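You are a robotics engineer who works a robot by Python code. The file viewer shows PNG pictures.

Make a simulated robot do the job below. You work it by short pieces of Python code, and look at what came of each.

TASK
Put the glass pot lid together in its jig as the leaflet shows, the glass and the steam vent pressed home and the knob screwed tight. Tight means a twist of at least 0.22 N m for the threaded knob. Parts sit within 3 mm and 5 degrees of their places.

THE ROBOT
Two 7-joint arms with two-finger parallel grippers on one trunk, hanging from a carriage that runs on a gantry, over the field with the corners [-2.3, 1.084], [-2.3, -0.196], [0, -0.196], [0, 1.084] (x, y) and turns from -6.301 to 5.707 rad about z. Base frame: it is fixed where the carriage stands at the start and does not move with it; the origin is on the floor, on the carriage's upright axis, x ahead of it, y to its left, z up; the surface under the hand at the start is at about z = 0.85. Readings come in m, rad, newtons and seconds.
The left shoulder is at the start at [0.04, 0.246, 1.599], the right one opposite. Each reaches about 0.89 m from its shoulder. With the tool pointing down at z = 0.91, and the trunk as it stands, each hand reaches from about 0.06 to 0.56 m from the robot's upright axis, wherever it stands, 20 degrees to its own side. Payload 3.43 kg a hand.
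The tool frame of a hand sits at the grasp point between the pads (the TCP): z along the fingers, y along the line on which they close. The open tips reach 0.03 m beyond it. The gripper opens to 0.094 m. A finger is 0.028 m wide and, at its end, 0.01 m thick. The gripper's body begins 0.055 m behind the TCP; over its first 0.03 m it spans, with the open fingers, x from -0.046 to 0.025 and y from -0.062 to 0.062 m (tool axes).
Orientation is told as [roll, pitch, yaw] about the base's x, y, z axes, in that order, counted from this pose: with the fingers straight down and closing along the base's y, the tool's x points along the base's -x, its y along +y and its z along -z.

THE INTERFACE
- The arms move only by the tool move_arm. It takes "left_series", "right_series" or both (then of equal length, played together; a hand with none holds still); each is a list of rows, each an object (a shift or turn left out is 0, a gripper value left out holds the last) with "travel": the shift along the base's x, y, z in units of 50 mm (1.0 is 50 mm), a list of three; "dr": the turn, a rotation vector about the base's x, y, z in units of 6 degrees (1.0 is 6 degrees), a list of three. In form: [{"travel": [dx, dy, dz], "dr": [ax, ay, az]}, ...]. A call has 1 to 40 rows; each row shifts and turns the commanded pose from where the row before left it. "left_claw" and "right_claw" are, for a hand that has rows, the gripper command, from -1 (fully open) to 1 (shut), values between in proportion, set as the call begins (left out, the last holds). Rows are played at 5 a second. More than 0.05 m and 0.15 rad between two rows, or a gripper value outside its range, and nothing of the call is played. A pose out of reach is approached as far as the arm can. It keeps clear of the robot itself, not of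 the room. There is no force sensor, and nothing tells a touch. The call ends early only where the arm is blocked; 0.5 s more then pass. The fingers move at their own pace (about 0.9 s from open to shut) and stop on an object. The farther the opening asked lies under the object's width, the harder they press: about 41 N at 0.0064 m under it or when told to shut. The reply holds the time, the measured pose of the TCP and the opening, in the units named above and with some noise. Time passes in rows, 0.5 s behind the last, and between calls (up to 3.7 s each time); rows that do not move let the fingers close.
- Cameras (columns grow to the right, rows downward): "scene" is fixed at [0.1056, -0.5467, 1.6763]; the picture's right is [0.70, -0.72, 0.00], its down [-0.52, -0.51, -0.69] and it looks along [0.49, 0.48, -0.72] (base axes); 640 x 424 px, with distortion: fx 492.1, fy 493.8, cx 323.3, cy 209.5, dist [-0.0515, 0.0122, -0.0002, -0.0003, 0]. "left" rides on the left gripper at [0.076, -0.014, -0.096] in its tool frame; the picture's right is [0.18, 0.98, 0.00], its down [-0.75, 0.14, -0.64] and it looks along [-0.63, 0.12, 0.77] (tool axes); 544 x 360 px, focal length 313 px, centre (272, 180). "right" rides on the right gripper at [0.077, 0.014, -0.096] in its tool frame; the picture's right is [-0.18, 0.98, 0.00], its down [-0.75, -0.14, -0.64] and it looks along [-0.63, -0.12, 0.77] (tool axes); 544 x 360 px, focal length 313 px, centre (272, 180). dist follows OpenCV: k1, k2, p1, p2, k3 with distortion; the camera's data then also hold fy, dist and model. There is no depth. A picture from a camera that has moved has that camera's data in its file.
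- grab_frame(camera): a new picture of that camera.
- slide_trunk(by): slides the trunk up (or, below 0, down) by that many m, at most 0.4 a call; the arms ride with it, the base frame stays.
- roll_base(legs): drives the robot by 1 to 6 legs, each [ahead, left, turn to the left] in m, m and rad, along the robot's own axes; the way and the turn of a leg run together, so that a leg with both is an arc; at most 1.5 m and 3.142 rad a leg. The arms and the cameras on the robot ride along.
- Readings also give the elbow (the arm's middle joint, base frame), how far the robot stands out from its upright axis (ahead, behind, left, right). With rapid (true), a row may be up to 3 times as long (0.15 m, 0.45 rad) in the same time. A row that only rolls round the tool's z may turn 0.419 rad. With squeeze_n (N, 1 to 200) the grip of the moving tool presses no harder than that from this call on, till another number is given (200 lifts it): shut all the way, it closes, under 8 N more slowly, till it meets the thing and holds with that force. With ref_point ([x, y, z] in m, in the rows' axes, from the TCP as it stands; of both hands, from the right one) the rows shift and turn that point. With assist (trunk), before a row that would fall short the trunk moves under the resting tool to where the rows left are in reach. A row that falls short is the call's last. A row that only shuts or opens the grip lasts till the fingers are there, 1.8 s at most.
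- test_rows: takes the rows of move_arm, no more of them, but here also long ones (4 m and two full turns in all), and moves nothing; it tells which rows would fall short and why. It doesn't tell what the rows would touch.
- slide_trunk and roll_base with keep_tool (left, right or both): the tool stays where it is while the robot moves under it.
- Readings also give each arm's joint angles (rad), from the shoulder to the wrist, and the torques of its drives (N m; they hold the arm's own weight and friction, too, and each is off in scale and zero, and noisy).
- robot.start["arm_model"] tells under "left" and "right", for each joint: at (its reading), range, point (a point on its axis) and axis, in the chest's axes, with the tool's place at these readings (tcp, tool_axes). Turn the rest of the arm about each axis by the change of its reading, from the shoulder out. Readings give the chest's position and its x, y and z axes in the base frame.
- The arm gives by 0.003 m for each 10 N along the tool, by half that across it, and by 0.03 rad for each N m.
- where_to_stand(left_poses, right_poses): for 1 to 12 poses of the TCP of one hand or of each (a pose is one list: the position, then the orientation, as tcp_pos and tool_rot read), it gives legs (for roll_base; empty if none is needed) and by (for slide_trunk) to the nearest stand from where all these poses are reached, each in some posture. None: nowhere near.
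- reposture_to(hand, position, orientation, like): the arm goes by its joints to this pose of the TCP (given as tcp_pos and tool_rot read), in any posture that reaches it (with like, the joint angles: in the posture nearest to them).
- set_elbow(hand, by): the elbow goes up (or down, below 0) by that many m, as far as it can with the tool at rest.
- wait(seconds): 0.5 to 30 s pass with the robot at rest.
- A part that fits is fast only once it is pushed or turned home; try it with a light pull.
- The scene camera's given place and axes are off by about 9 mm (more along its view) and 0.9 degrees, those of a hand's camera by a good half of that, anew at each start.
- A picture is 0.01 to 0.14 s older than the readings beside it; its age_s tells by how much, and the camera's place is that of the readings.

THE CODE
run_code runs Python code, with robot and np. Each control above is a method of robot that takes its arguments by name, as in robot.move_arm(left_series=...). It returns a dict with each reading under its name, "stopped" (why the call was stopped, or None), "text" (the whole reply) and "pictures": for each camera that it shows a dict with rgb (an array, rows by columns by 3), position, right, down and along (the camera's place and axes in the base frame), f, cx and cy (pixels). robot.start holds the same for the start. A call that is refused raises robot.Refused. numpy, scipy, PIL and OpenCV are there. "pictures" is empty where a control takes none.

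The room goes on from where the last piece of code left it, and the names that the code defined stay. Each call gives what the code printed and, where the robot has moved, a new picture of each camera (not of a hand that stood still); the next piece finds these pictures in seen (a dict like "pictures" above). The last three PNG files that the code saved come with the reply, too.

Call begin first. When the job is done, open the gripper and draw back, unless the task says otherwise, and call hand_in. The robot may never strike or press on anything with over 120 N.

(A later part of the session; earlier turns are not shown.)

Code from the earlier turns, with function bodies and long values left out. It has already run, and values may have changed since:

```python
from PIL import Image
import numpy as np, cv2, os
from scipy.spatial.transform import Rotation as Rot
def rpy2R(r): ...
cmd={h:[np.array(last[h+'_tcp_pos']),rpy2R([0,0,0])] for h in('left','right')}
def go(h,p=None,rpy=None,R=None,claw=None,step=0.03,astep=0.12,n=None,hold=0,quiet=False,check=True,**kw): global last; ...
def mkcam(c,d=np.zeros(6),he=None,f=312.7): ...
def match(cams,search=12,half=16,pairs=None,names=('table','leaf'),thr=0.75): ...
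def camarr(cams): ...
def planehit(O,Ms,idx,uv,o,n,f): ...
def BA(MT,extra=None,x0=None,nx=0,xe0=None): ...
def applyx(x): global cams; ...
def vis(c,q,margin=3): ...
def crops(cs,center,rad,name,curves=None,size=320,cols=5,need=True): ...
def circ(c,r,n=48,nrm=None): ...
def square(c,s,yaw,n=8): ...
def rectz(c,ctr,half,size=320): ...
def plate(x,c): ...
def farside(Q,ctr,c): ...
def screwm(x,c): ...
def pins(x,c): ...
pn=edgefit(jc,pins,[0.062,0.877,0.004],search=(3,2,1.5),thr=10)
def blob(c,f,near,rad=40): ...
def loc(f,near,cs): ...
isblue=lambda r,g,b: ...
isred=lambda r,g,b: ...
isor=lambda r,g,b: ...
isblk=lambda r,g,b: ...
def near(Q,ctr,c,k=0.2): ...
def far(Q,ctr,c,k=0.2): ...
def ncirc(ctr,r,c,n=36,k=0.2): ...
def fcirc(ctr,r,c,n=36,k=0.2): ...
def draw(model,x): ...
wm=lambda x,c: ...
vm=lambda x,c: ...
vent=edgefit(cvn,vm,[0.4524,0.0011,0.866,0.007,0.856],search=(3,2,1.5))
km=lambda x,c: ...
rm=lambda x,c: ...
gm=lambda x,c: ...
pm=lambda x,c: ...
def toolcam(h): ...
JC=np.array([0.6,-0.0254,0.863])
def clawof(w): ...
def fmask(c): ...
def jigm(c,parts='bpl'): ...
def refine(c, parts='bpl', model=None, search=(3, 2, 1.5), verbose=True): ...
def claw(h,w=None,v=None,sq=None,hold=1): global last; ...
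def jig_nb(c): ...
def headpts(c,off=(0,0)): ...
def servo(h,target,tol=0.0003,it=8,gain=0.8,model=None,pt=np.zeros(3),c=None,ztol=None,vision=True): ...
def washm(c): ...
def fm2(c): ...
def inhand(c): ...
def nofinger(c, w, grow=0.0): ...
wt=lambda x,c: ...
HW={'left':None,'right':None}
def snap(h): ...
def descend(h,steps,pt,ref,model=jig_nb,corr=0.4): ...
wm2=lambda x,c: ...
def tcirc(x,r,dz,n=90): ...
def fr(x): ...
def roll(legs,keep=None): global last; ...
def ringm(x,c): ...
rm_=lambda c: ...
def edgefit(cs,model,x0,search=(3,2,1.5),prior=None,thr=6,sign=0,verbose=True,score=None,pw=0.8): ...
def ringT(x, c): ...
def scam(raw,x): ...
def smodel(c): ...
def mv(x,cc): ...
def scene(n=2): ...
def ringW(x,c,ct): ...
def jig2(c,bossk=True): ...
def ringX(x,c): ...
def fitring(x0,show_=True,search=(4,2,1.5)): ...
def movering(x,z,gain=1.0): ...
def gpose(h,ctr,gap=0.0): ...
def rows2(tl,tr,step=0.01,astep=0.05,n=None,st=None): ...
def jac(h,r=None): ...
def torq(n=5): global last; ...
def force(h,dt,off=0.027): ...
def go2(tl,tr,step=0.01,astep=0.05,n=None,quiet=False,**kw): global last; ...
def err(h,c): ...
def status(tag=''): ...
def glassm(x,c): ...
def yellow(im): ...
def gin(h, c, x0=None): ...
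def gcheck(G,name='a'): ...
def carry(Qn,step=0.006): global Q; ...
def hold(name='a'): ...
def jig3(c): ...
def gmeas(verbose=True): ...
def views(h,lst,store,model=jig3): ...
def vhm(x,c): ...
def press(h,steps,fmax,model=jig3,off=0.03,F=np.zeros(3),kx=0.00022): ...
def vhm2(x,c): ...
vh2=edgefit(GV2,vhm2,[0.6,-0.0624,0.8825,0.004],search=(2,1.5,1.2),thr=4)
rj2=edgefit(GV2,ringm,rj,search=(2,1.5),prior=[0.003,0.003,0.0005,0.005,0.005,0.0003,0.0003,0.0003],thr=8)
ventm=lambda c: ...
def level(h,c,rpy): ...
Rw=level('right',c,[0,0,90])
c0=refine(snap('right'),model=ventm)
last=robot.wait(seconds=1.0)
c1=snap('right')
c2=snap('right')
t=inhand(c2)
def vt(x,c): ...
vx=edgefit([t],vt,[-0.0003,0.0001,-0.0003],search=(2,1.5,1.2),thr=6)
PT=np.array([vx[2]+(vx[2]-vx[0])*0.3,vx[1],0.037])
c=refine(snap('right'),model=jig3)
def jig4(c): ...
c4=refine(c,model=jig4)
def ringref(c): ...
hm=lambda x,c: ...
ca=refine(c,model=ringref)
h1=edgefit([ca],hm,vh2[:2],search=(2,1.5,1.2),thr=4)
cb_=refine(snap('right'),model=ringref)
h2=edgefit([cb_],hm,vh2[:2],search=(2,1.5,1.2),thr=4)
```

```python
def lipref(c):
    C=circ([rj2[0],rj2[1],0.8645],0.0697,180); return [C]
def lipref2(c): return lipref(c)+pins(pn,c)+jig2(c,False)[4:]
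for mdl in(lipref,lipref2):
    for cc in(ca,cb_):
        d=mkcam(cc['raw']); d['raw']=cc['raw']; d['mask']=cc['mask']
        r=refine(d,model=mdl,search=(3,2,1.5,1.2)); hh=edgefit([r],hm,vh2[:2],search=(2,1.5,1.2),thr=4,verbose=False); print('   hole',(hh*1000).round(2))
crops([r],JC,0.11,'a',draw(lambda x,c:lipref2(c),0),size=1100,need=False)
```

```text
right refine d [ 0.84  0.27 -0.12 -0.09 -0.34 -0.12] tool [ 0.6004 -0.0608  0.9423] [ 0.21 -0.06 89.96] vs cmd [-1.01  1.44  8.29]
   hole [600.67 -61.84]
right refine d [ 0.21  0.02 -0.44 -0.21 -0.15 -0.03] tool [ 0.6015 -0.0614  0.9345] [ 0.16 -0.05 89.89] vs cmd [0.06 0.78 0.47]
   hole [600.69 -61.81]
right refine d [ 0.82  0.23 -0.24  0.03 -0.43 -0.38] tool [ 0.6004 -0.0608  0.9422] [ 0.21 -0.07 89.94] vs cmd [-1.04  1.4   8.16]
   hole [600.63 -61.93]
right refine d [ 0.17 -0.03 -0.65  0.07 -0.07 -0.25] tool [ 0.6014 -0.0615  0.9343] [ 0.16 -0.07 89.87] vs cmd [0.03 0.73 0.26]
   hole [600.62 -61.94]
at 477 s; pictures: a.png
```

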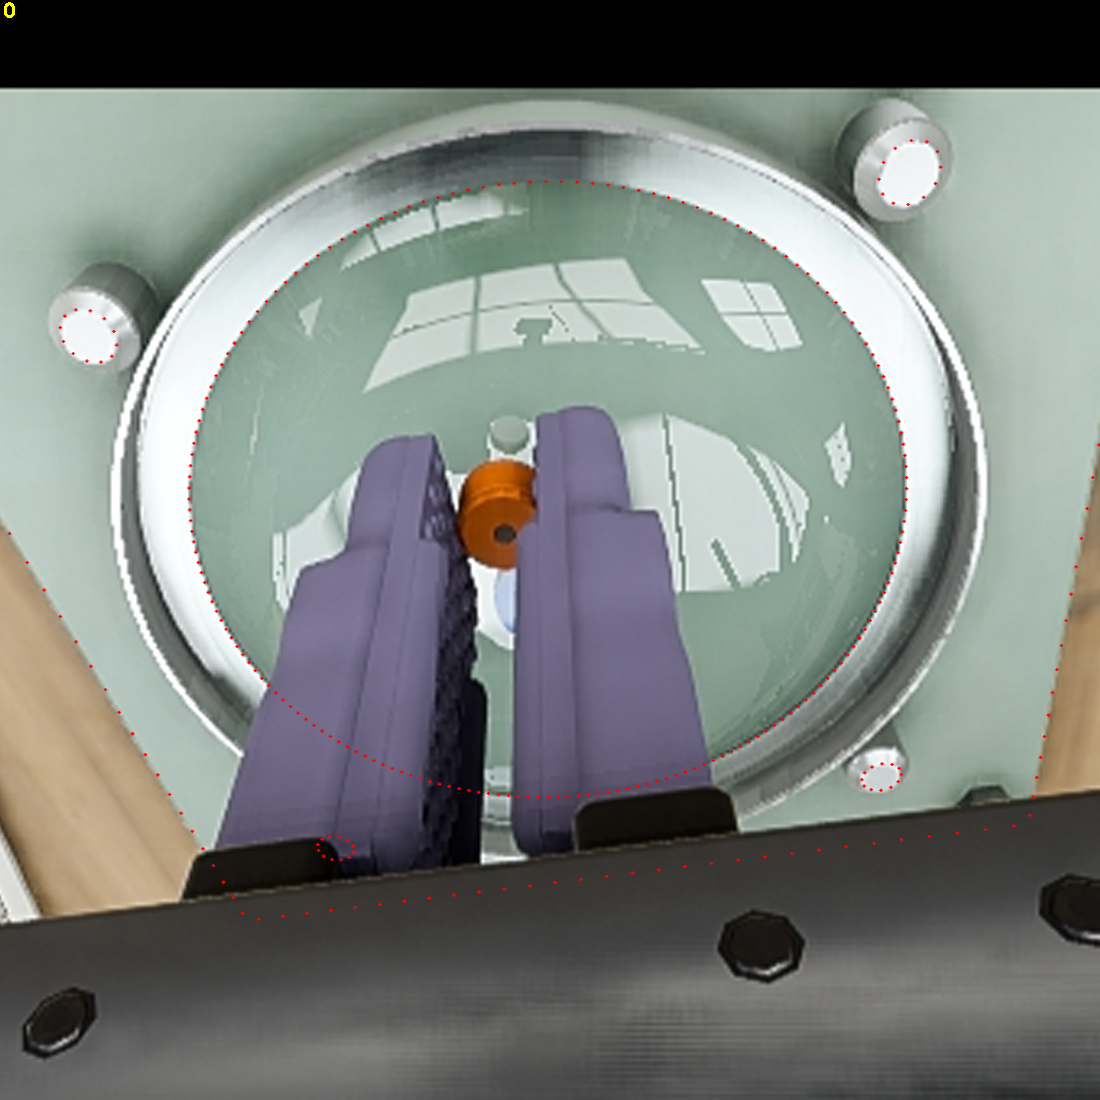

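```python
VH=np.array([0.60065,-0.06185,0.8835])
go('right',cmd['right'][0]+[-0.0005,-0.0004,-0.011],step=0.003)
c=servo('right',VH+[0,0,0.0015],model=lipref2,pt=PT,tol=0.0002,it=7,gain=0.45,ztol=0.001)
T0=torq(8)
def insert(h,steps,pt,ref,model,fmax,corr=0.3,c=None,off=0.035):
    cs=[]; e=np.zeros(3) if c is None else c['p']+c['R']@pt-ref
    for dz in steps:
        go(h,cmd[h][0]+[-corr*e[0],-corr*e[1],-dz],quiet=True,step=0.001,check=False)
        T=torq(4); c=refine(snap(h),model=model,verbose=False); cs.append(c); F=force(h,T[h]-T0[h],off)
        e=c['p']+c['R']@pt-ref
        print('off mm',(e*1000).round(2),'lag',((c['p']-cmd[h][0])*1000).round(1),'F',F.round(1))
        if -F[2]>fmax: break
    return cs
cs=insert('right',[0.0015]*4,PT,VH,lipref2,3.5,c=c)
crops(cs,VH+[0,0,0.005],0.015,'a',None,size=400,need=False)
```

```text
right t 478.4 pos [ 0.6003 -0.063   0.9231] rpy° [ 0.2 -0.1 90. ] w 0.0127 err mm [-0.6 -0.4  0.1] stopped None
  e mm [-0.65 -0.29 -0.85] rpy [ 0.18 -0.08 89.88] cmd-target [ 0.  -0.6  1. ]
  e mm [ 0.04  0.44 -0.77] rpy [ 0.22 -0.06 89.94] cmd-target [-0.3 -0.7  0.6]
  e mm [0.04 0.37 0.19] rpy [ 0.16 -0.09 89.89] cmd-target [-0.2 -0.5  0.3]
  e mm [0.09 0.39 0.23] rpy [ 0.16 -0.09 89.89] cmd-target [-0.2 -0.4  0.4]
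  e mm [0.08 0.42 0.23] rpy [ 0.17 -0.09 89.89] cmd-target [-0.2 -0.2  0.5]
  e mm [-0.05 -1.02  0.14] rpy [ 0.22 -0.08 89.89] cmd-target [-0.1  0.   0.6]
  e mm [-0.16 -0.44 -0.54] rpy [ 0.2  -0.07 89.91] cmd-target [-0.2 -0.5  0.6]
off mm [-0.76 -0.37  0.8 ] lag [-0.4  0.2  0.2] F [-0.1  0.1  0.6]
off mm [-0.08  0.31 -0.1 ] lag [0.  0.8 0.8] F [-0.1 -0.2 -0.1]
off mm [-0.13  0.2  -2.28] lag [-0.   0.7  0.1] F [-0.2 -0.1  0.6]
off mm [-0.17  0.29 -3.35] lag [-0.1  0.9  0.5] F [-0.1  0.1  0. ]
at 496 s; pictures: scene, right, a.png
```

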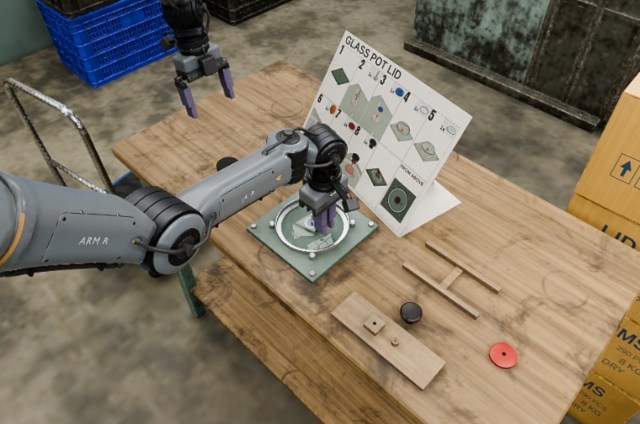

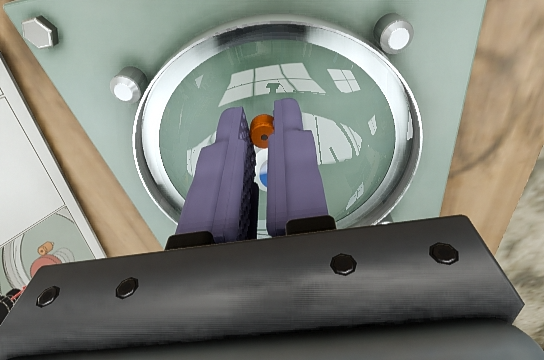

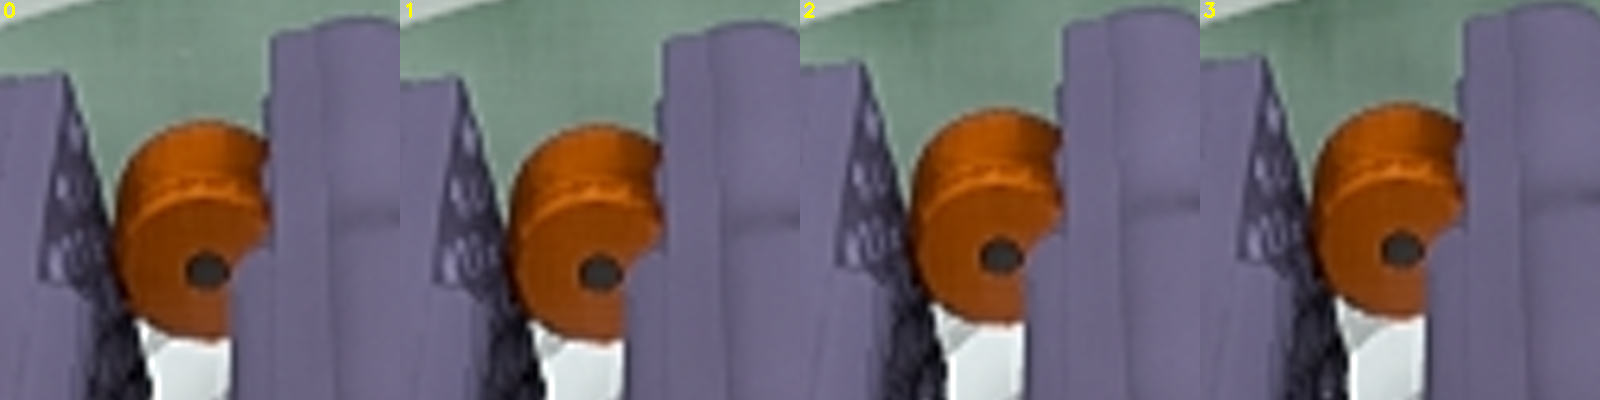

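```python
zc=cmd['right'][0].copy()
def press2(h,steps,pt,ref,model,fmax,off=0.035,kx=0.0003):
    cs=[]; F=np.zeros(3)
    for dz in steps:
        go(h,cmd[h][0]+[-kx*F[0],-kx*F[1],-dz],quiet=True,step=0.001,check=False)
        T=torq(4); c=refine(snap(h),model=model,verbose=False); cs.append(c); F=force(h,T[h]-T0[h],off)
        e=c['p']+c['R']@pt-ref
        print('off mm',(e*1000).round(2),'lag',((c['p']-cmd[h][0])*1000).round(1),'F',F.round(1))
        if -F[2]>fmax: break
    return cs
cs=press2('right',[0.0015]*3+[0.002]*5,PT,VH,lipref2,19)
crops([inhand(c) for c in cs],[0,0,0.026],0.015,'a',[circ([-0.0004,0.0002,0.0224],0.0014,10)],size=320,need=False)
```

```text
off mm [-0.29  0.12 -5.21] lag [-0.3  0.7  0.2] F [-0.1  0.1  0.7]
off mm [ 0.02  0.04 -5.82] lag [0.  0.6 1.1] F [-0.1  0.  -0.2]
off mm [-0.01  0.02 -5.8 ] lag [0.  0.7 2.6] F [ 2.3  0.2 -4.9]
off mm [-0.04  0.04 -5.82] lag [0.6 0.7 4.6] F [ 2.2 -0.6 -7. ]
off mm [-0.    0.04 -5.82] lag [1.4 0.5 6.6] F [  4.6   0.6 -13.8]
off mm [ 0.05  0.09 -6.21] lag [2.7 0.8 8.2] F [  3.8   0.8 -16.8]
off mm [ 0.03  0.07 -6.97] lag [3.7 1.  9.4] F [  2.    0.5 -17.4]
off mm [ 0.1   0.05 -8.11] lag [ 4.4  1.1 10.3] F [  2.1  -0.5 -18.7]
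at 515 s; pictures: scene, right, a.png
```

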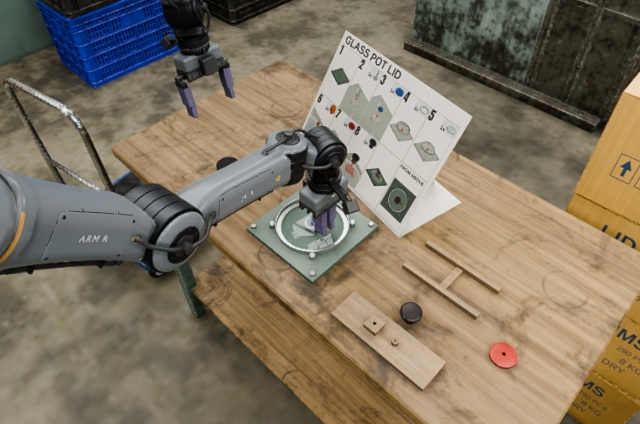

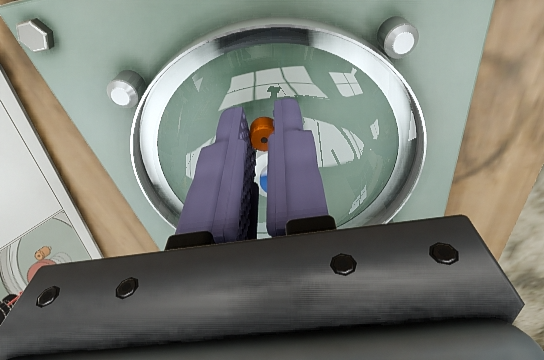

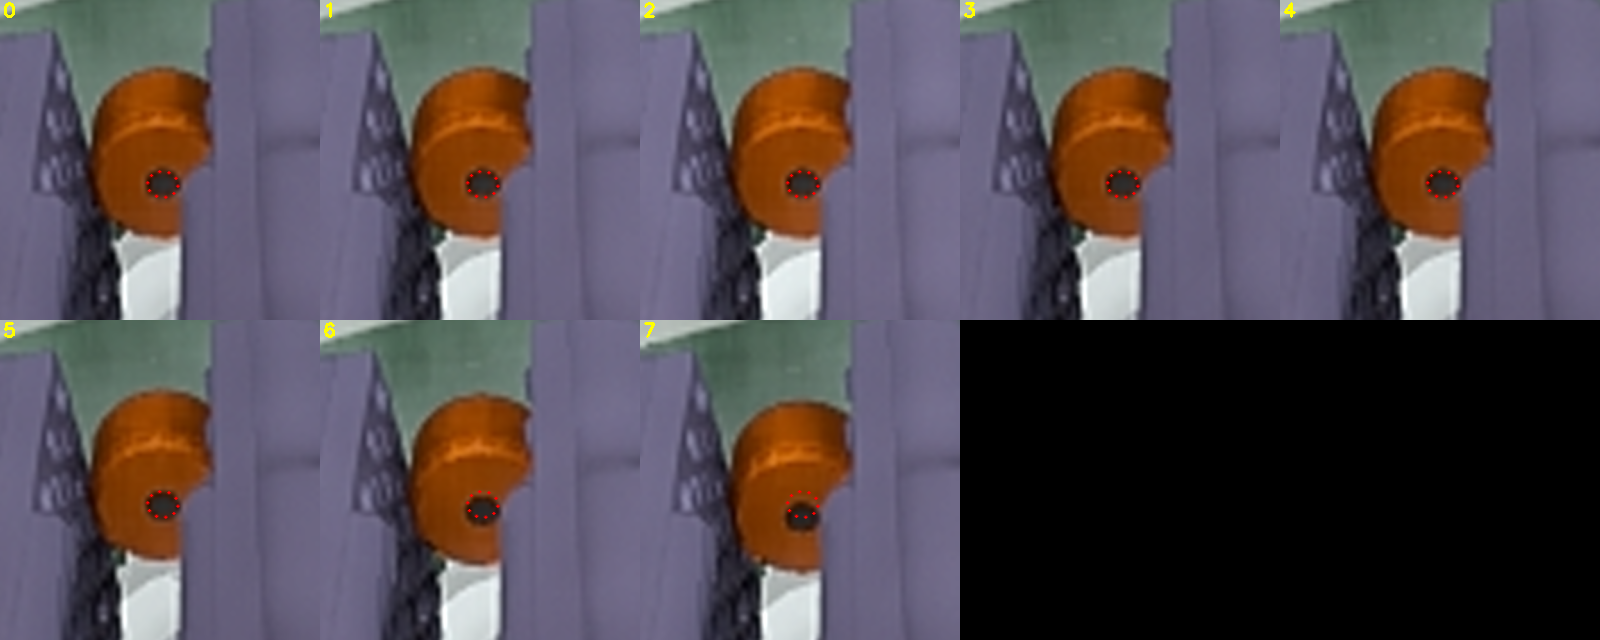

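```python
go('right',[zc[0],zc[1],cmd['right'][0][2]+0.0095],step=0.0015,check=False)
def fixref(c): return pins(pn,c)+jig3(c)
def probe(tag):
    T=torq(4); c=refine(snap('right'),model=fixref,verbose=False)
    lm=lambda x,cc:[circ([0,0,0.002],0.0697,180)@Rot.from_rotvec([x[1],0,0]).as_matrix().T+[rj2[0],rj2[1],0.8625+x[0]]]
    x=edgefit([c],lm,[0,0],search=(4,2,1.5),thr=8,verbose=False)
    print(tag,'tool z',round(c['p'][2],4),'lag',round((c['p'][2]-cmd['right'][0][2])*1000,1),'F',force('right',T['right']-T0['right'],0.03).round(1),'rim rise mm',round(x[0]*1000,2),'tilt deg',round(np.degrees(x[1]),2)); return c
pa=[probe('rest')]
for i in range(3):
    go('right',cmd['right'][0]+[0,0,0.0013],step=0.0005,quiet=True); pa.append(probe('pull'))
crops([pa[0],pa[-1]],JC+[0,-0.03,0.01],0.07,'a',lambda c:lipref(c)+[circ([rj2[0],rj2[1],0.8625],0.0805,90)],size=800,need=False)
```

```text
right t 517.3 pos [ 0.6015 -0.0635  0.912 ] rpy° [ 0.1  0.  89.9] w 0.0129 err mm [ 0.6 -0.9  0.4] stopped None
rest tool z 0.9124 lag 0.8 F [-0.   0.3  0.6] rim rise mm -0.32 tilt deg 0.79
pull tool z 0.9127 lag -0.2 F [-0.2 -0.   2.2] rim rise mm 0.11 tilt deg 0.81
pull tool z 0.9141 lag -0.1 F [0.1 0.2 0.2] rim rise mm -0.1 tilt deg 0.88
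pull tool z 0.916 lag 0.5 F [-0.  -0.1  0.1] rim rise mm -0.25 tilt deg 1.15
at 527 s; pictures: scene, right, a.png
```

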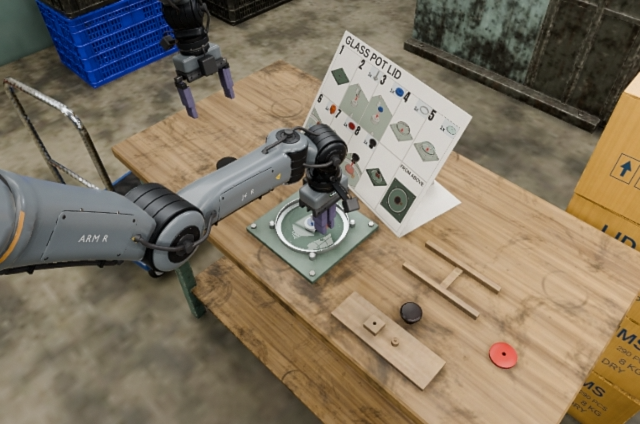

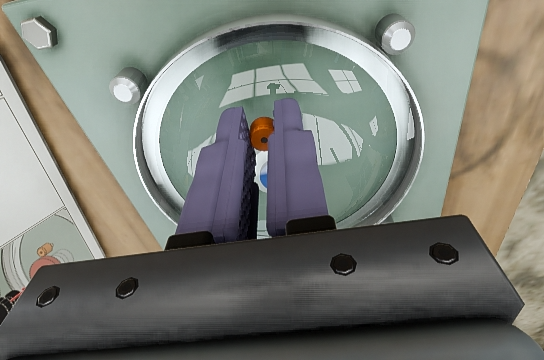

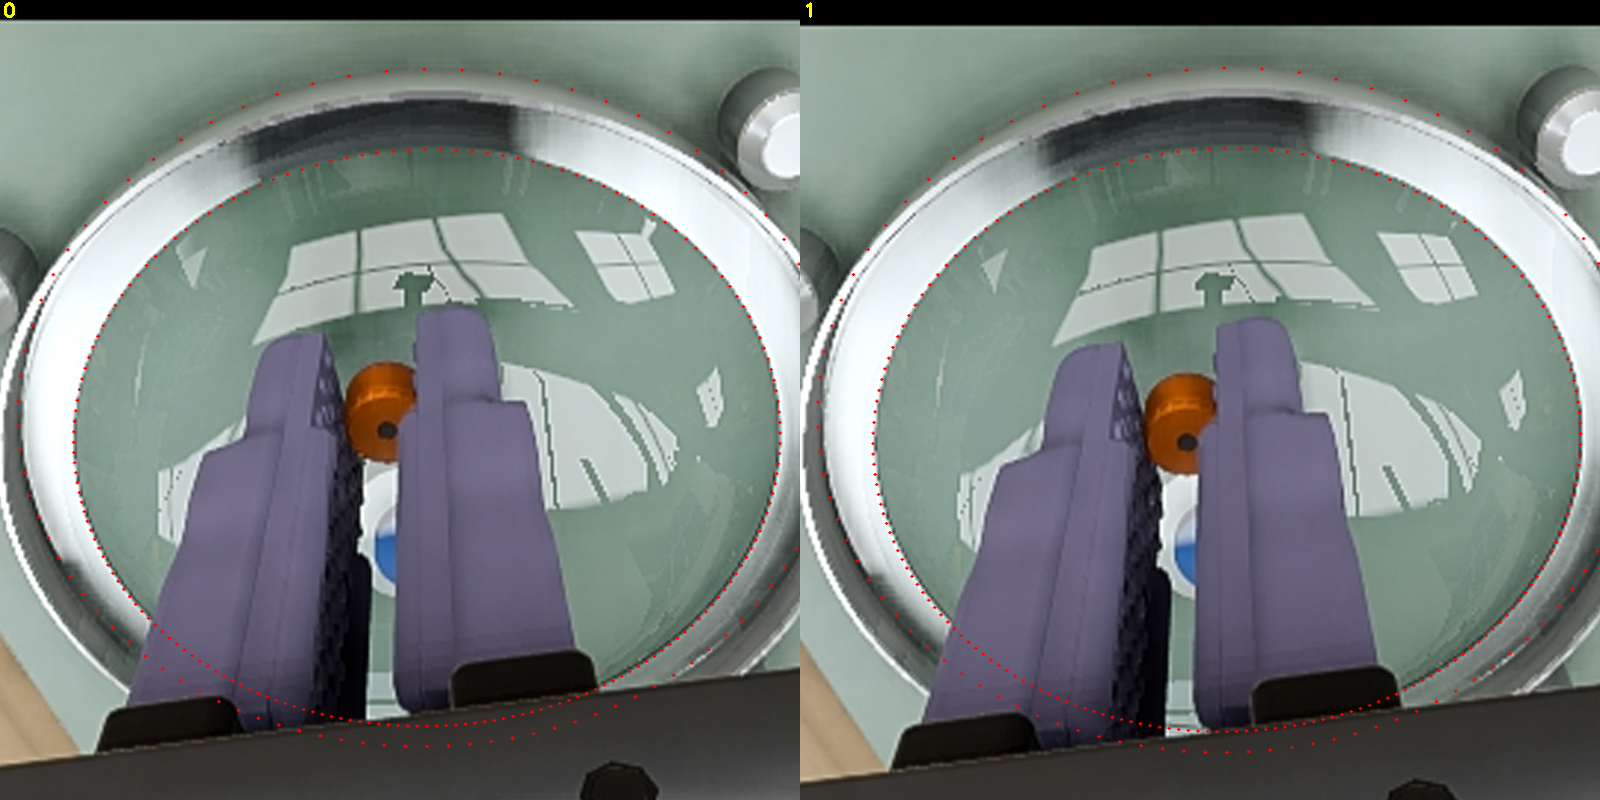

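```python
PT2=PT-[0,0,0.0023]
cs=insert('right',[0.0012,0.001,0.0006,0.0006,0.0006,0.0006,0.001],PT2,VH,lipref2,6,c=refine(pa[-1],model=lipref2))
```

```text
right refine d [ 0.34  0.32 -0.02  0.21  0.48 -0.44] tool [ 0.601  -0.0617  0.9156] [ 0.22  0.   89.88] vs cmd [0.06 0.9  0.06]
off mm [ 0.26  0.15 -3.97] lag [ 0.3  0.9 -0.1] F [-0.2 -0.1  0.4]
off mm [ 0.24  0.15 -5.04] lag [ 0.4  0.9 -0.2] F [ 0.1  0.1 -0. ]
off mm [ 0.25  0.13 -5.02] lag [0.5 0.9 0.5] F [0.  0.3 0.1]
off mm [ 0.33 -0.07 -5.76] lag [0.6 0.8 0.3] F [ 0.1  0.4 -0.6]
off mm [ 0.31 -0.07 -5.77] lag [0.7 0.7 0.9] F [-0.1  0.3 -0.4]
off mm [ 0.35 -0.05 -5.8 ] lag [0.8 0.7 1.5] F [ 1.1  0.4 -2.5]
off mm [ 0.41 -0.07 -5.85] lag [0.9 0.7 2.4] F [ 1.2  1.3 -4.5]
at 542 s; pictures: scene, right
```

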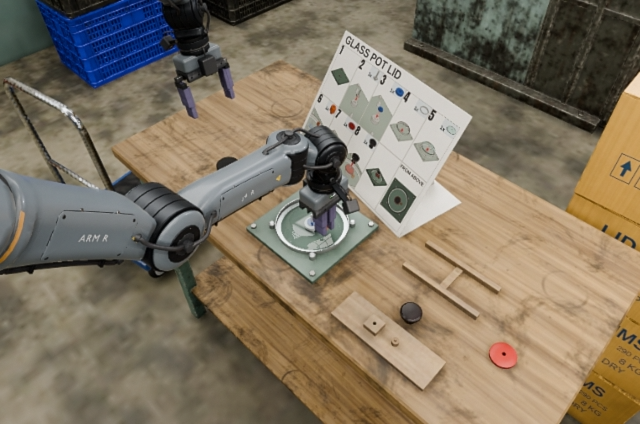

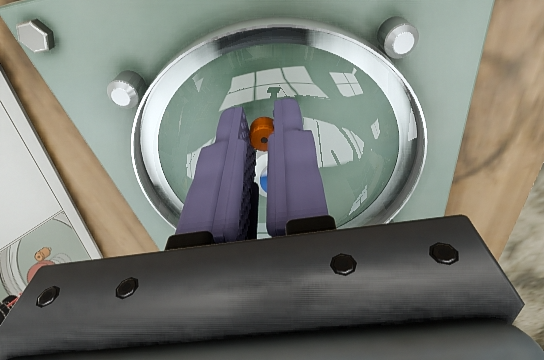

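```python
go('right',cmd['right'][0]+[0,0,0.0016],step=0.001,quiet=True)
claw('right',0.03,sq=40); HW['right']=None
cv1=refine(snap('right'),model=lipref2)
go('right',[VH[0],VH[1]-0.0007,0.932],step=0.006)
cv2_=refine(snap('right'),model=lipref2)
vm2=lambda x,c:vm(np.array([x[0],x[1],x[2],0.0068,x[2]-0.0091]),c)
va=edgefit([cv1,cv2_],vm2,[VH[0],VH[1],0.8925],search=(2,1.5),prior=[0.002,0.002,0.002])
claw('right',v=1)
go('right',[VH[0],VH[1]-0.0007,0.9245],step=0.003)
T0=torq(8); zc=cmd['right'][0].copy()
cs=press2('right',[0.002]*3+[0.003]*6,np.array([0,0,0.03]),va,lipref2,33,off=0.03)
crops([cv1,cv2_],va,0.02,'a',draw(vm2,va),size=600,need=False)
```

```text
right width 0.0297
right refine d [ 0.22 -0.62 -0.21  0.02  0.27 -0.57] tool [ 0.6005 -0.0612  0.9124] [ 0.09  0.03 89.92] vs cmd [0.03 1.56 0.87]
right t 545.7 pos [ 0.6002 -0.0622  0.931 ] rpy° [ 0.1  0.1 89.9] w 0.0298 err mm [-0.5  0.4 -1. ] stopped None
right refine d [ 0.89  0.01  0.45 -0.02 -0.23 -0.21] tool [ 0.601  -0.0614  0.9318] [ 0.14  0.05 89.84] vs cmd [ 0.39  1.17 -0.16]
fit [ 0.6009 -0.0622  0.8932] n 87 med 0.12
right width 0.0
right t 548.3 pos [ 0.6005 -0.0623  0.9229] rpy° [ 0.1  0.1 89.9] w 0.0 err mm [-0.1  0.3 -1.6] stopped None
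off mm [ 0.12  0.48 -0.58] lag [0.4 0.8 0.1] F [ 0.2  0.2 -0.4]
off mm [ 0.36  0.5  -1.75] lag [0.7 0.9 1. ] F [ 0.4  0.  -2. ]
off mm [ 0.45  0.5  -1.8 ] lag [1.  1.  2.9] F [ 3.3  0.4 -8.2]
off mm [ 0.6   0.44 -1.85] lag [2.1 1.  5.9] F [  4.3   0.2 -13.9]
off mm [ 0.58  0.46 -2.01] lag [3.3 1.1 8.7] F [  5.4   0.8 -20.3]
off mm [ 0.77  0.44 -2.13] lag [ 5.1  1.3 11.6] F [  6.    1.  -26.1]
off mm [ 0.8   0.45 -2.14] lag [ 6.8  1.6 14.6] F [  6.8   0.3 -34.4]
at 568 s; pictures: scene, right, a.png
```

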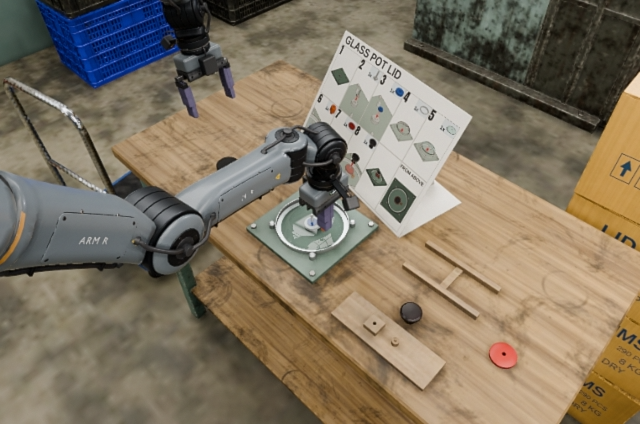

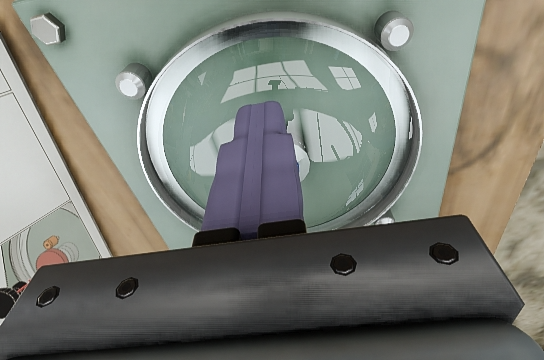

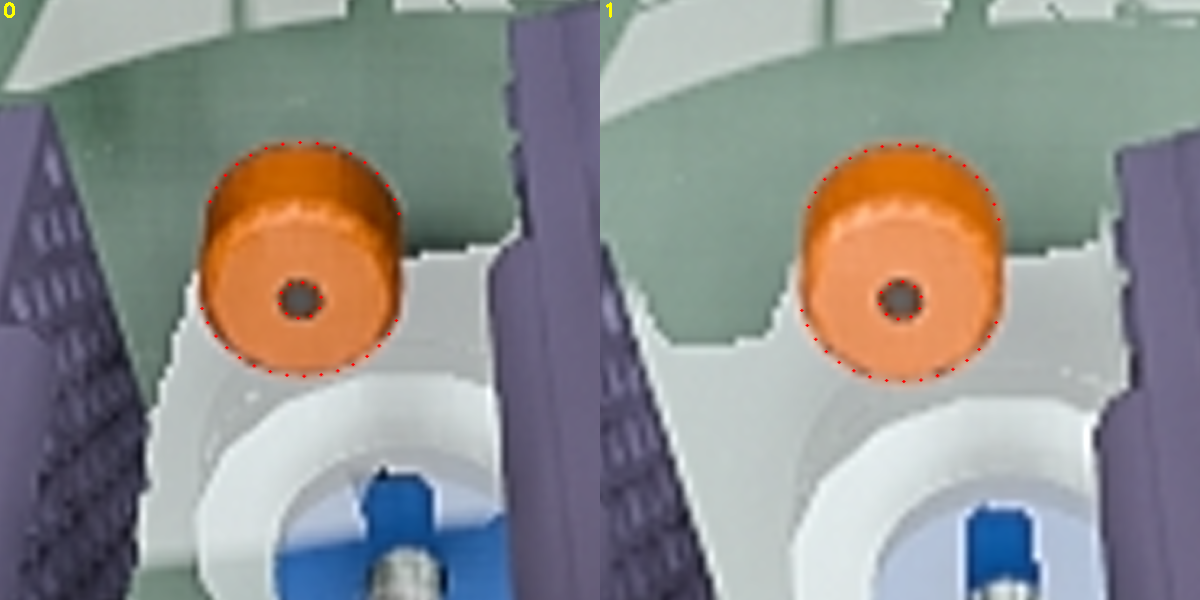

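```python
go('right',[zc[0],zc[1],0.9205],step=0.002,check=False)
go('right',[zc[0],zc[1],0.932],step=0.004)
claw('right',0.024)
ca=refine(snap('right'),model=lipref2)
vb=edgefit([ca],lambda x,c:vm2([x[0],x[1],0.8928],c),va[:2],search=(3,2,1.5)); vb=np.r_[vb,0.8928]
go('right',cmd['right'][0]+[vb[0]-ca['p'][0],vb[1]-ca['p'][1],0.9155-ca['p'][2]],step=0.004)
c=servo('right',[vb[0],vb[1],0.8885],model=lipref2,pt=np.array([0,0,0.027]),tol=0.0004,it=4,gain=0.5,ztol=0.001)
claw('right',0.018)
claw('right',v=1,sq=2); last=robot.wait(seconds=2.0); print(last['right_grip_width'])
cb_=refine(snap('right'),model=lipref2)
res=[cb_]
for i in range(3):
    go('right',cmd['right'][0]+[0,0,0.0012],step=0.0004,quiet=True); T=torq(4); c=refine(snap('right'),model=lipref2); res.append(c); print(force('right',T['right']-T0['right'],0.03).round(1),c['raw']['w'])
crops([ca]+res,vb,0.014,'a',draw(vm2,vb),size=320,need=False)
```

```text
right t 570.1 pos [ 0.6001 -0.0621  0.9216] rpy° [ 0.2  0.2 89.8] w 0.0 err mm [-0.6  0.5  1.1] stopped None
right t 571.0 pos [ 0.6007 -0.0624  0.9302] rpy° [ 0.2  0.1 89.9] w 0.0 err mm [ 0.   0.2 -1.8] stopped None
right width 0.0239
right refine d [-0.11  0.07  0.37  0.09 -0.12 -0.09] tool [ 0.6011 -0.0614  0.9313] [ 0.14  0.07 89.86] vs cmd [ 0.48  1.16 -0.66]
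fit [ 0.6007 -0.062 ] n 42 med 0.1
right t 574.3 pos [ 0.601  -0.0632  0.9149] rpy° [ 0.2  0.1 89.9] w 0.0239 err mm [ 0.8 -0.  -1.3] stopped None
  e mm [-0.23 -0.34 -0.01] rpy [ 0.15  0.13 89.89] cmd-target [-0.5 -1.2  0.7]
right width 0.0177
right width 0.0134
0.0134
right refine d [ 0.09  0.45  0.33  0.26 -0.03 -0.24] tool [ 0.6011 -0.0616  0.9155] [ 0.16  0.13 89.88] vs cmd [ 0.85  1.56 -0.66]
right refine d [ 0.28  0.5   0.3   0.05 -0.34 -0.14] tool [ 0.6012 -0.0622  0.9162] [ 0.18  0.03 89.87] vs cmd [ 0.92  0.95 -1.11]
[ 0.  -0.2  1.6] 0.0134
right refine d [ 0.17 -0.04  0.23  0.2  -0.08 -0.41] tool [ 0.601  -0.0619  0.9174] [ 0.17  0.13 89.88] vs cmd [ 0.72  1.27 -1.16]
[-0.1  0.1  1.1] 0.0134
right refine d [ 0.19 -0.03  0.24  0.19 -0.06 -0.31] tool [ 0.6008 -0.0618  0.9179] [ 0.17  0.13 89.88] vs cmd [ 0.59  1.38 -1.85]
[-0.1 -0.2  1.5] 0.0134
at 588 s; pictures: scene, right, a.png
```

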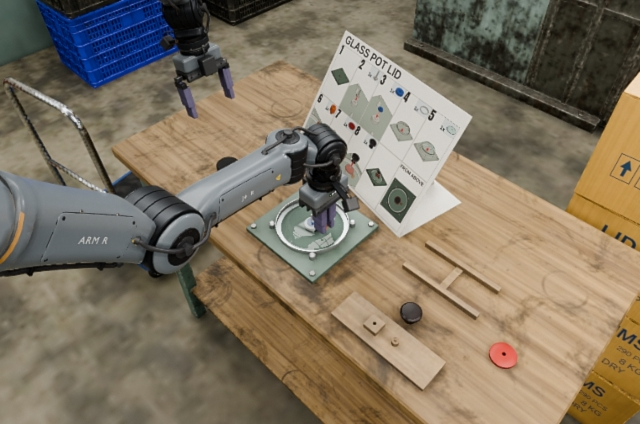

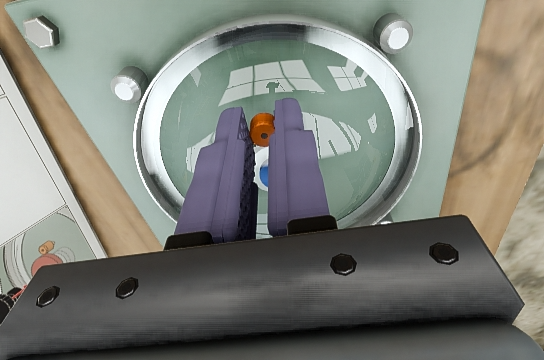

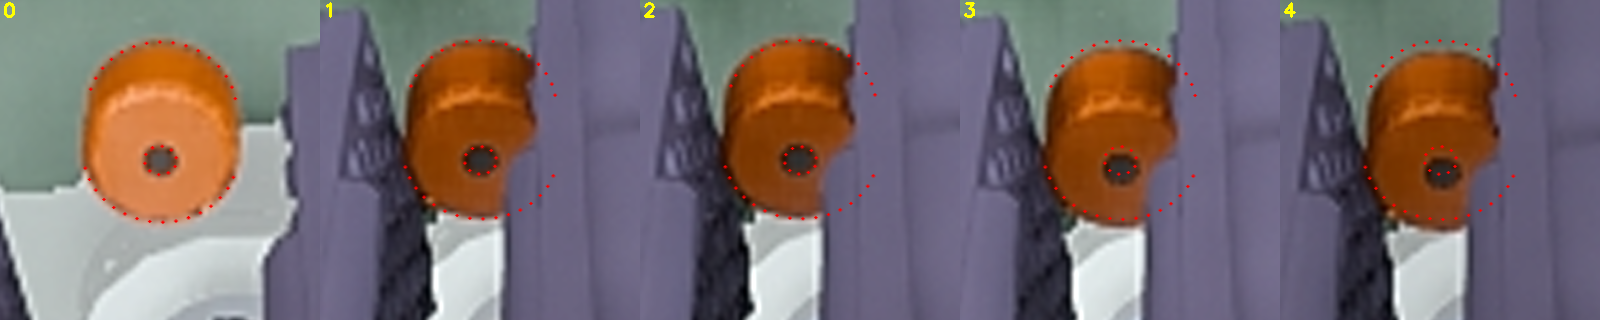

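```python
rr=[refine(dict(mkcam(c['raw']),raw=c['raw'],mask=c['mask']),model=fixref) for c in (res[0],res[1],res[3])]
lm=lambda x,cc:[circ([0,0,0.002],0.0697,180)@Rot.from_rotvec([x[1],0,0]).as_matrix().T+[rj2[0],rj2[1]+x[2],0.8625+x[0]]]
for c in rr: edgefit([c],lm,[0,0,0],search=(4,2,1.5),thr=8,prior=[0.005,0.05,0.001])
crops([rr[0],rr[2]],JC+[0,-0.02,0.01],0.085,'a',lambda c:lipref(c)+[circ([rj2[0],rj2[1],0.8625],0.0805,90)],size=800,need=False)
A=rectz(rr[0],np.array([JC[0],JC[1],0.87]),0.11,1000).astype(int); B=rectz(rr[2],np.array([JC[0],JC[1],0.87]),0.11,1000).astype(int)
Image.fromarray(np.dstack([A.mean(2),B.mean(2),B.mean(2)]).astype(np.uint8)).save('b.png')
```

```text
right refine d [ 0.01  0.19  0.26  0.02 -0.19 -0.17] tool [ 0.601  -0.0619  0.9154] [ 0.15  0.14 89.88] vs cmd [ 0.78  1.3  -4.33]
right refine d [ 0.24  0.27  0.32 -0.04 -0.39 -0.15] tool [ 0.6011 -0.0624  0.9163] [ 0.17  0.03 89.87] vs cmd [ 0.88  0.72 -3.49]
right refine d [ 0.14 -0.25  0.2   0.05 -0.25 -0.33] tool [ 0.6008 -0.062   0.9179] [ 0.16  0.14 89.88] vs cmd [ 0.54  1.16 -1.88]
fit [-0.0002  0.0066 -0.0002] n 108 med 0.11
fit [-0.0001  0.0072 -0.0002] n 107 med 0.1
fit [-0.0002  0.0056 -0.0002] n 107 med 0.09
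at 588 s; pictures: a.png, b.png
```

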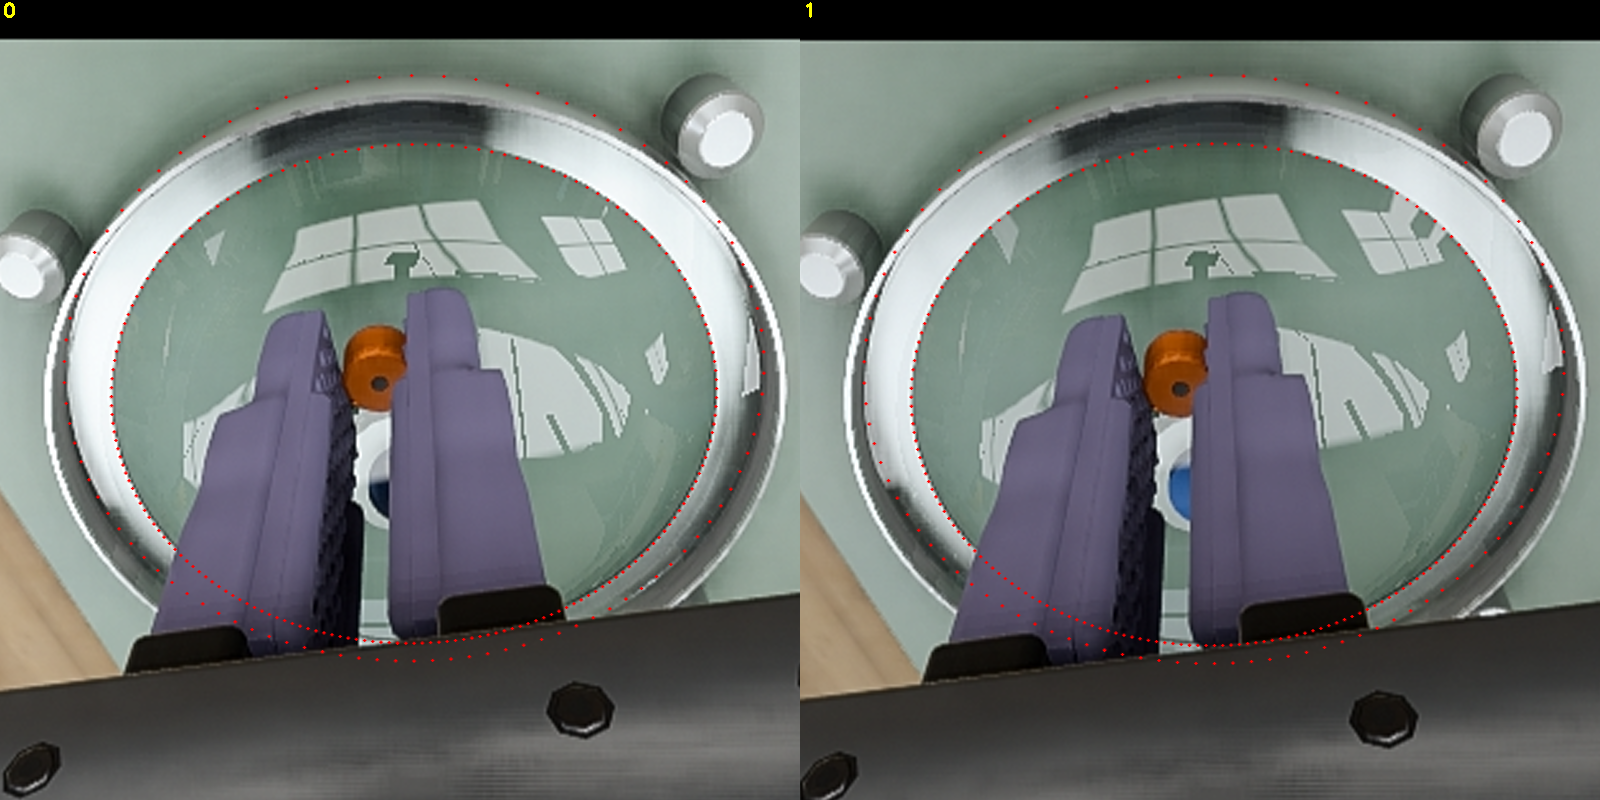

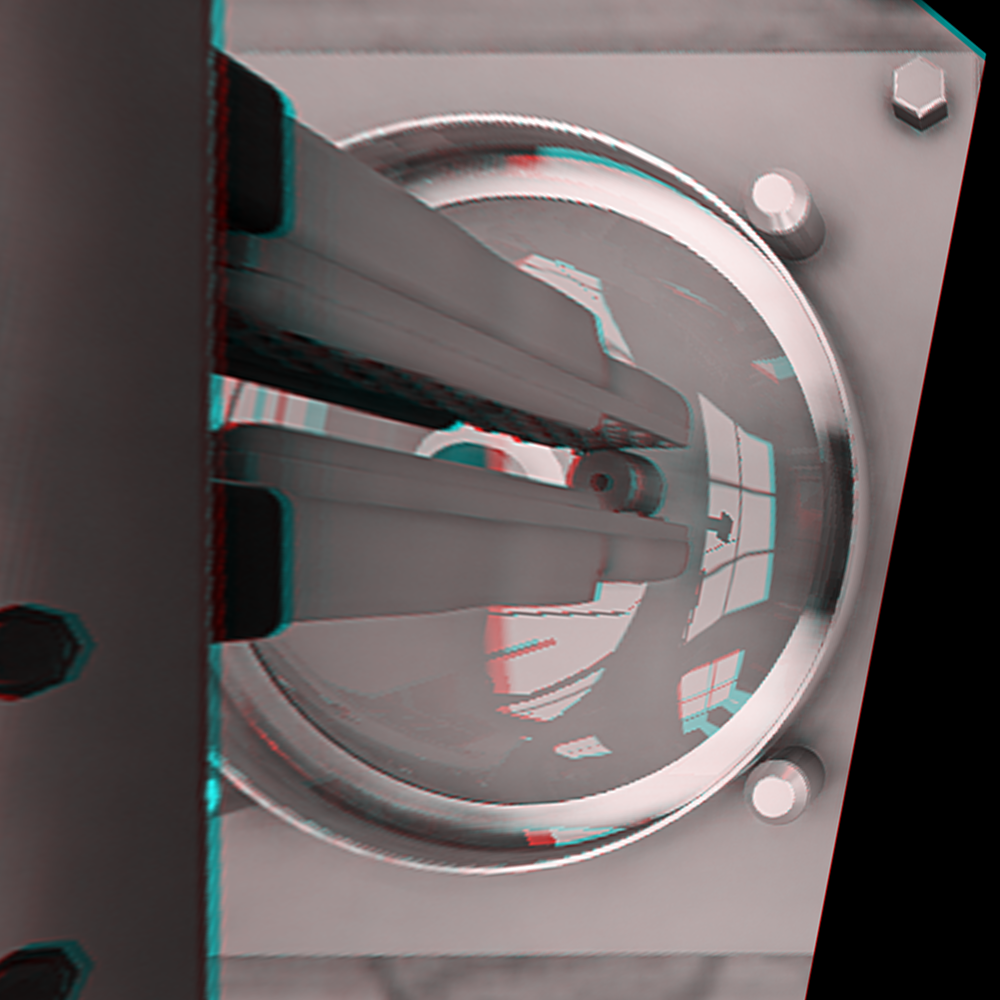

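```python
go('right',cmd['right'][0]+[0,0,-0.0042],step=0.0005,quiet=True)
cd=refine(snap('right'),model=lipref2)
claw('right',0.03,sq=10); last=robot.wait(seconds=1.0)
ce=refine(snap('right'),model=lipref2); print(ce['raw']['w'])
crops([cv1,cv2_,cs[0],cs[2],cs[4],cs[6],ca,res[0],res[1],res[3],cd,ce],JC+[0,-0.015,0.016],0.04,'a',None,size=400,cols=4,need=False)
```

```text
right refine d [-0.45 -0.28 -0.05  0.01 -0.12  0.06] tool [ 0.6012 -0.0622  0.9155] [ 0.12  0.05 89.89] vs cmd [ 1.    0.95 -0.01]
right width 0.0306
right refine d [-0.77  0.76 -0.14  0.15  0.01 -0.03] tool [ 0.601  -0.0624  0.9145] [ 0.12 -0.01 89.86] vs cmd [ 0.74  0.74 -1.02]
0.0306
at 593 s; pictures: scene, right, a.png
```

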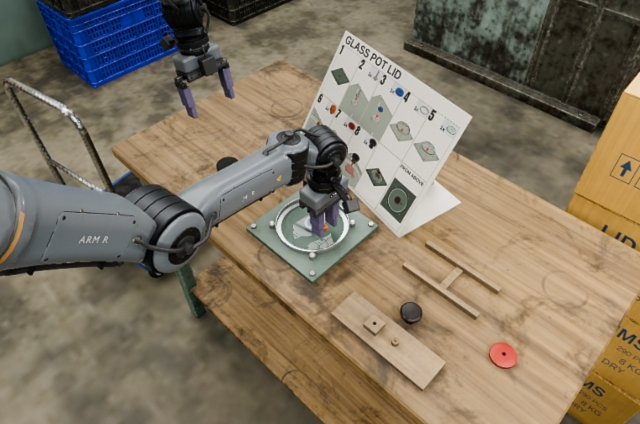

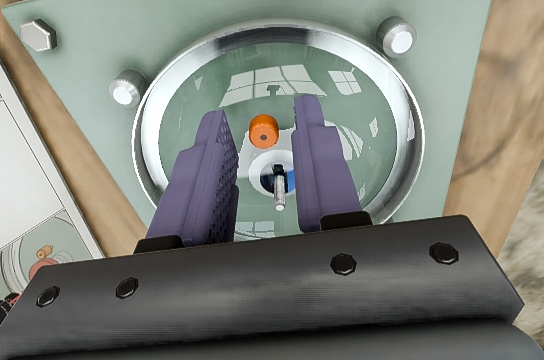

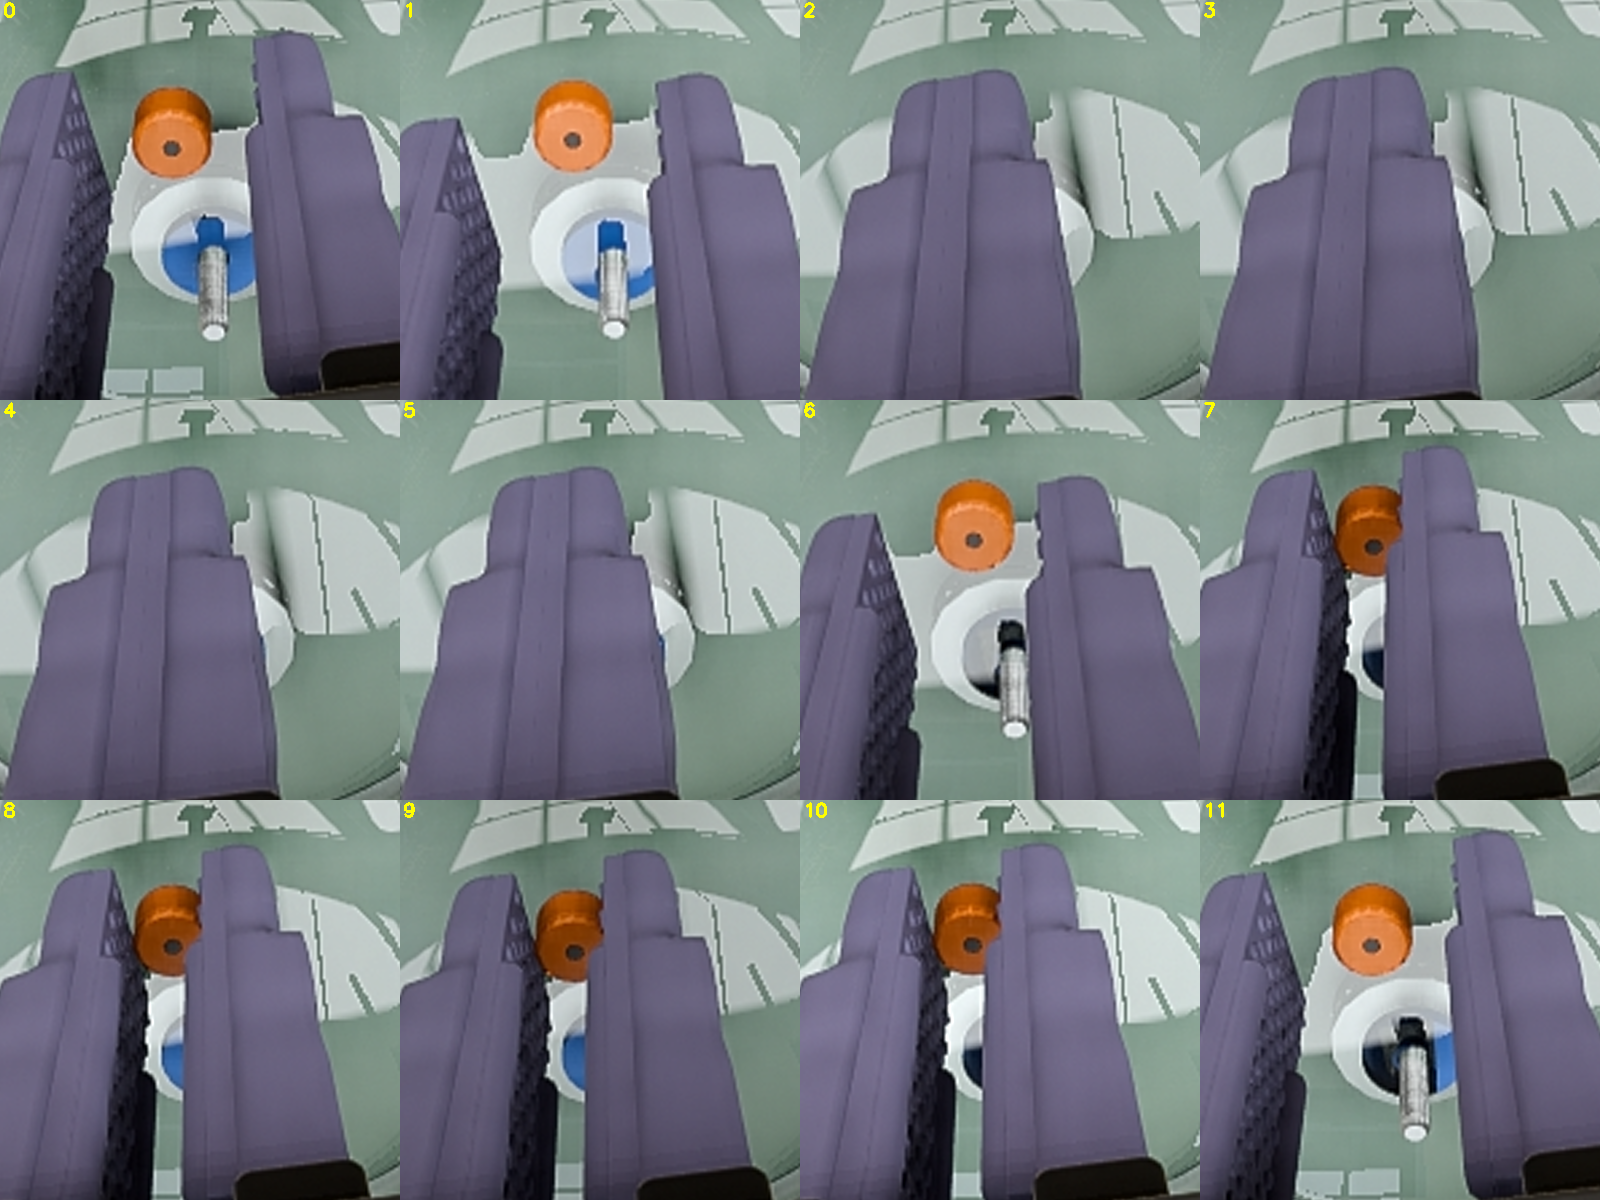

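```python
go('right',cmd['right'][0]+[0,0,0.03],step=0.008,quiet=True)
go('right',[JC[0],JC[1]-0.001,0.943],claw=clawof(0.024),squeeze_n=200,quiet=True)
go('right',[JC[0],JC[1]-0.001,0.917],step=0.008,quiet=True)
c=servo('right',[JC[0],JC[1],0.9145],model=lipref2,it=3,tol=0.0007,gain=0.6,ztol=0.0006)
T0=torq(8); zc=cmd['right'][0].copy(); seq=[c]
def vpress(h,z0,dzs,model=lipref2,k=0.6,contact=0.0):
    # z0: commanded pose at first contact; go deeper by dzs with a matching shift against the arm's sideways give
    out=[]
    for d in dzs:
        go(h,z0+[-k*max(d-contact,0),0,-d],quiet=True,step=0.0007,check=False)
        T=torq(4); c=refine(snap(h),model=model,verbose=False); F=force(h,T[h]-T0[h],0.03); out.append(c)
        print('d',round(d*1000,1),'tip',c['p']+c['R'][:,2]*0.03,'F',F.round(1))
    return out
seq+=vpress('right',zc,[0.001,0.002,0.003,0.005,0.008,0.010],contact=0.002)
seq+=vpress('right',zc,[0.006,0.003,0.001,-0.003],contact=0.002)
crops(seq,JC+[0,-0.012,0.016],0.035,'a',None,size=400,cols=4,need=False)
```

```text
e mm [-0.63 -0.53 -0.8 ] rpy [ 0.19 -0.03 89.89] cmd-target [ 0.  -1.   2.5]
  e mm [ 0.18  0.25 -0.77] rpy [ 0.17  0.02 89.84] cmd-target [-0.4 -1.3  2. ]
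  e mm [0.11 0.15 0.16] rpy [ 0.16  0.01 89.88] cmd-target [-0.3 -1.2  1.6]
d 1.0 tip [ 0.6004 -0.025   0.8832] F [-0.1 -0.1  0.6]
d 2.0 tip [ 0.6005 -0.0249  0.8832] F [-0.1 -0.1  0.1]
d 3.0 tip [ 0.6002 -0.0252  0.8825] F [ 0.2 -0.5 -2.2]
d 5.0 tip [ 0.6002 -0.0252  0.8825] F [-1.  -0.9 -5.2]
d 8.0 tip [ 0.6001 -0.0252  0.8825] F [-1.3 -0.7 -9. ]
d 10.0 tip [ 0.6001 -0.0252  0.8825] F [  1.7   1.  -16.3]
d 6.0 tip [ 0.5999 -0.0251  0.8825] F [-1.3 -0.  -7. ]
d 3.0 tip [ 0.5996 -0.0251  0.8824] F [-1.  -1.7 -2.2]
d 1.0 tip [ 0.6001 -0.0256  0.8836] F [0.  0.2 0.1]
d -3.0 tip [ 0.6    -0.0254  0.8877] F [0.1 0.  0.3]
at 628 s; pictures: scene, right, a.png
```

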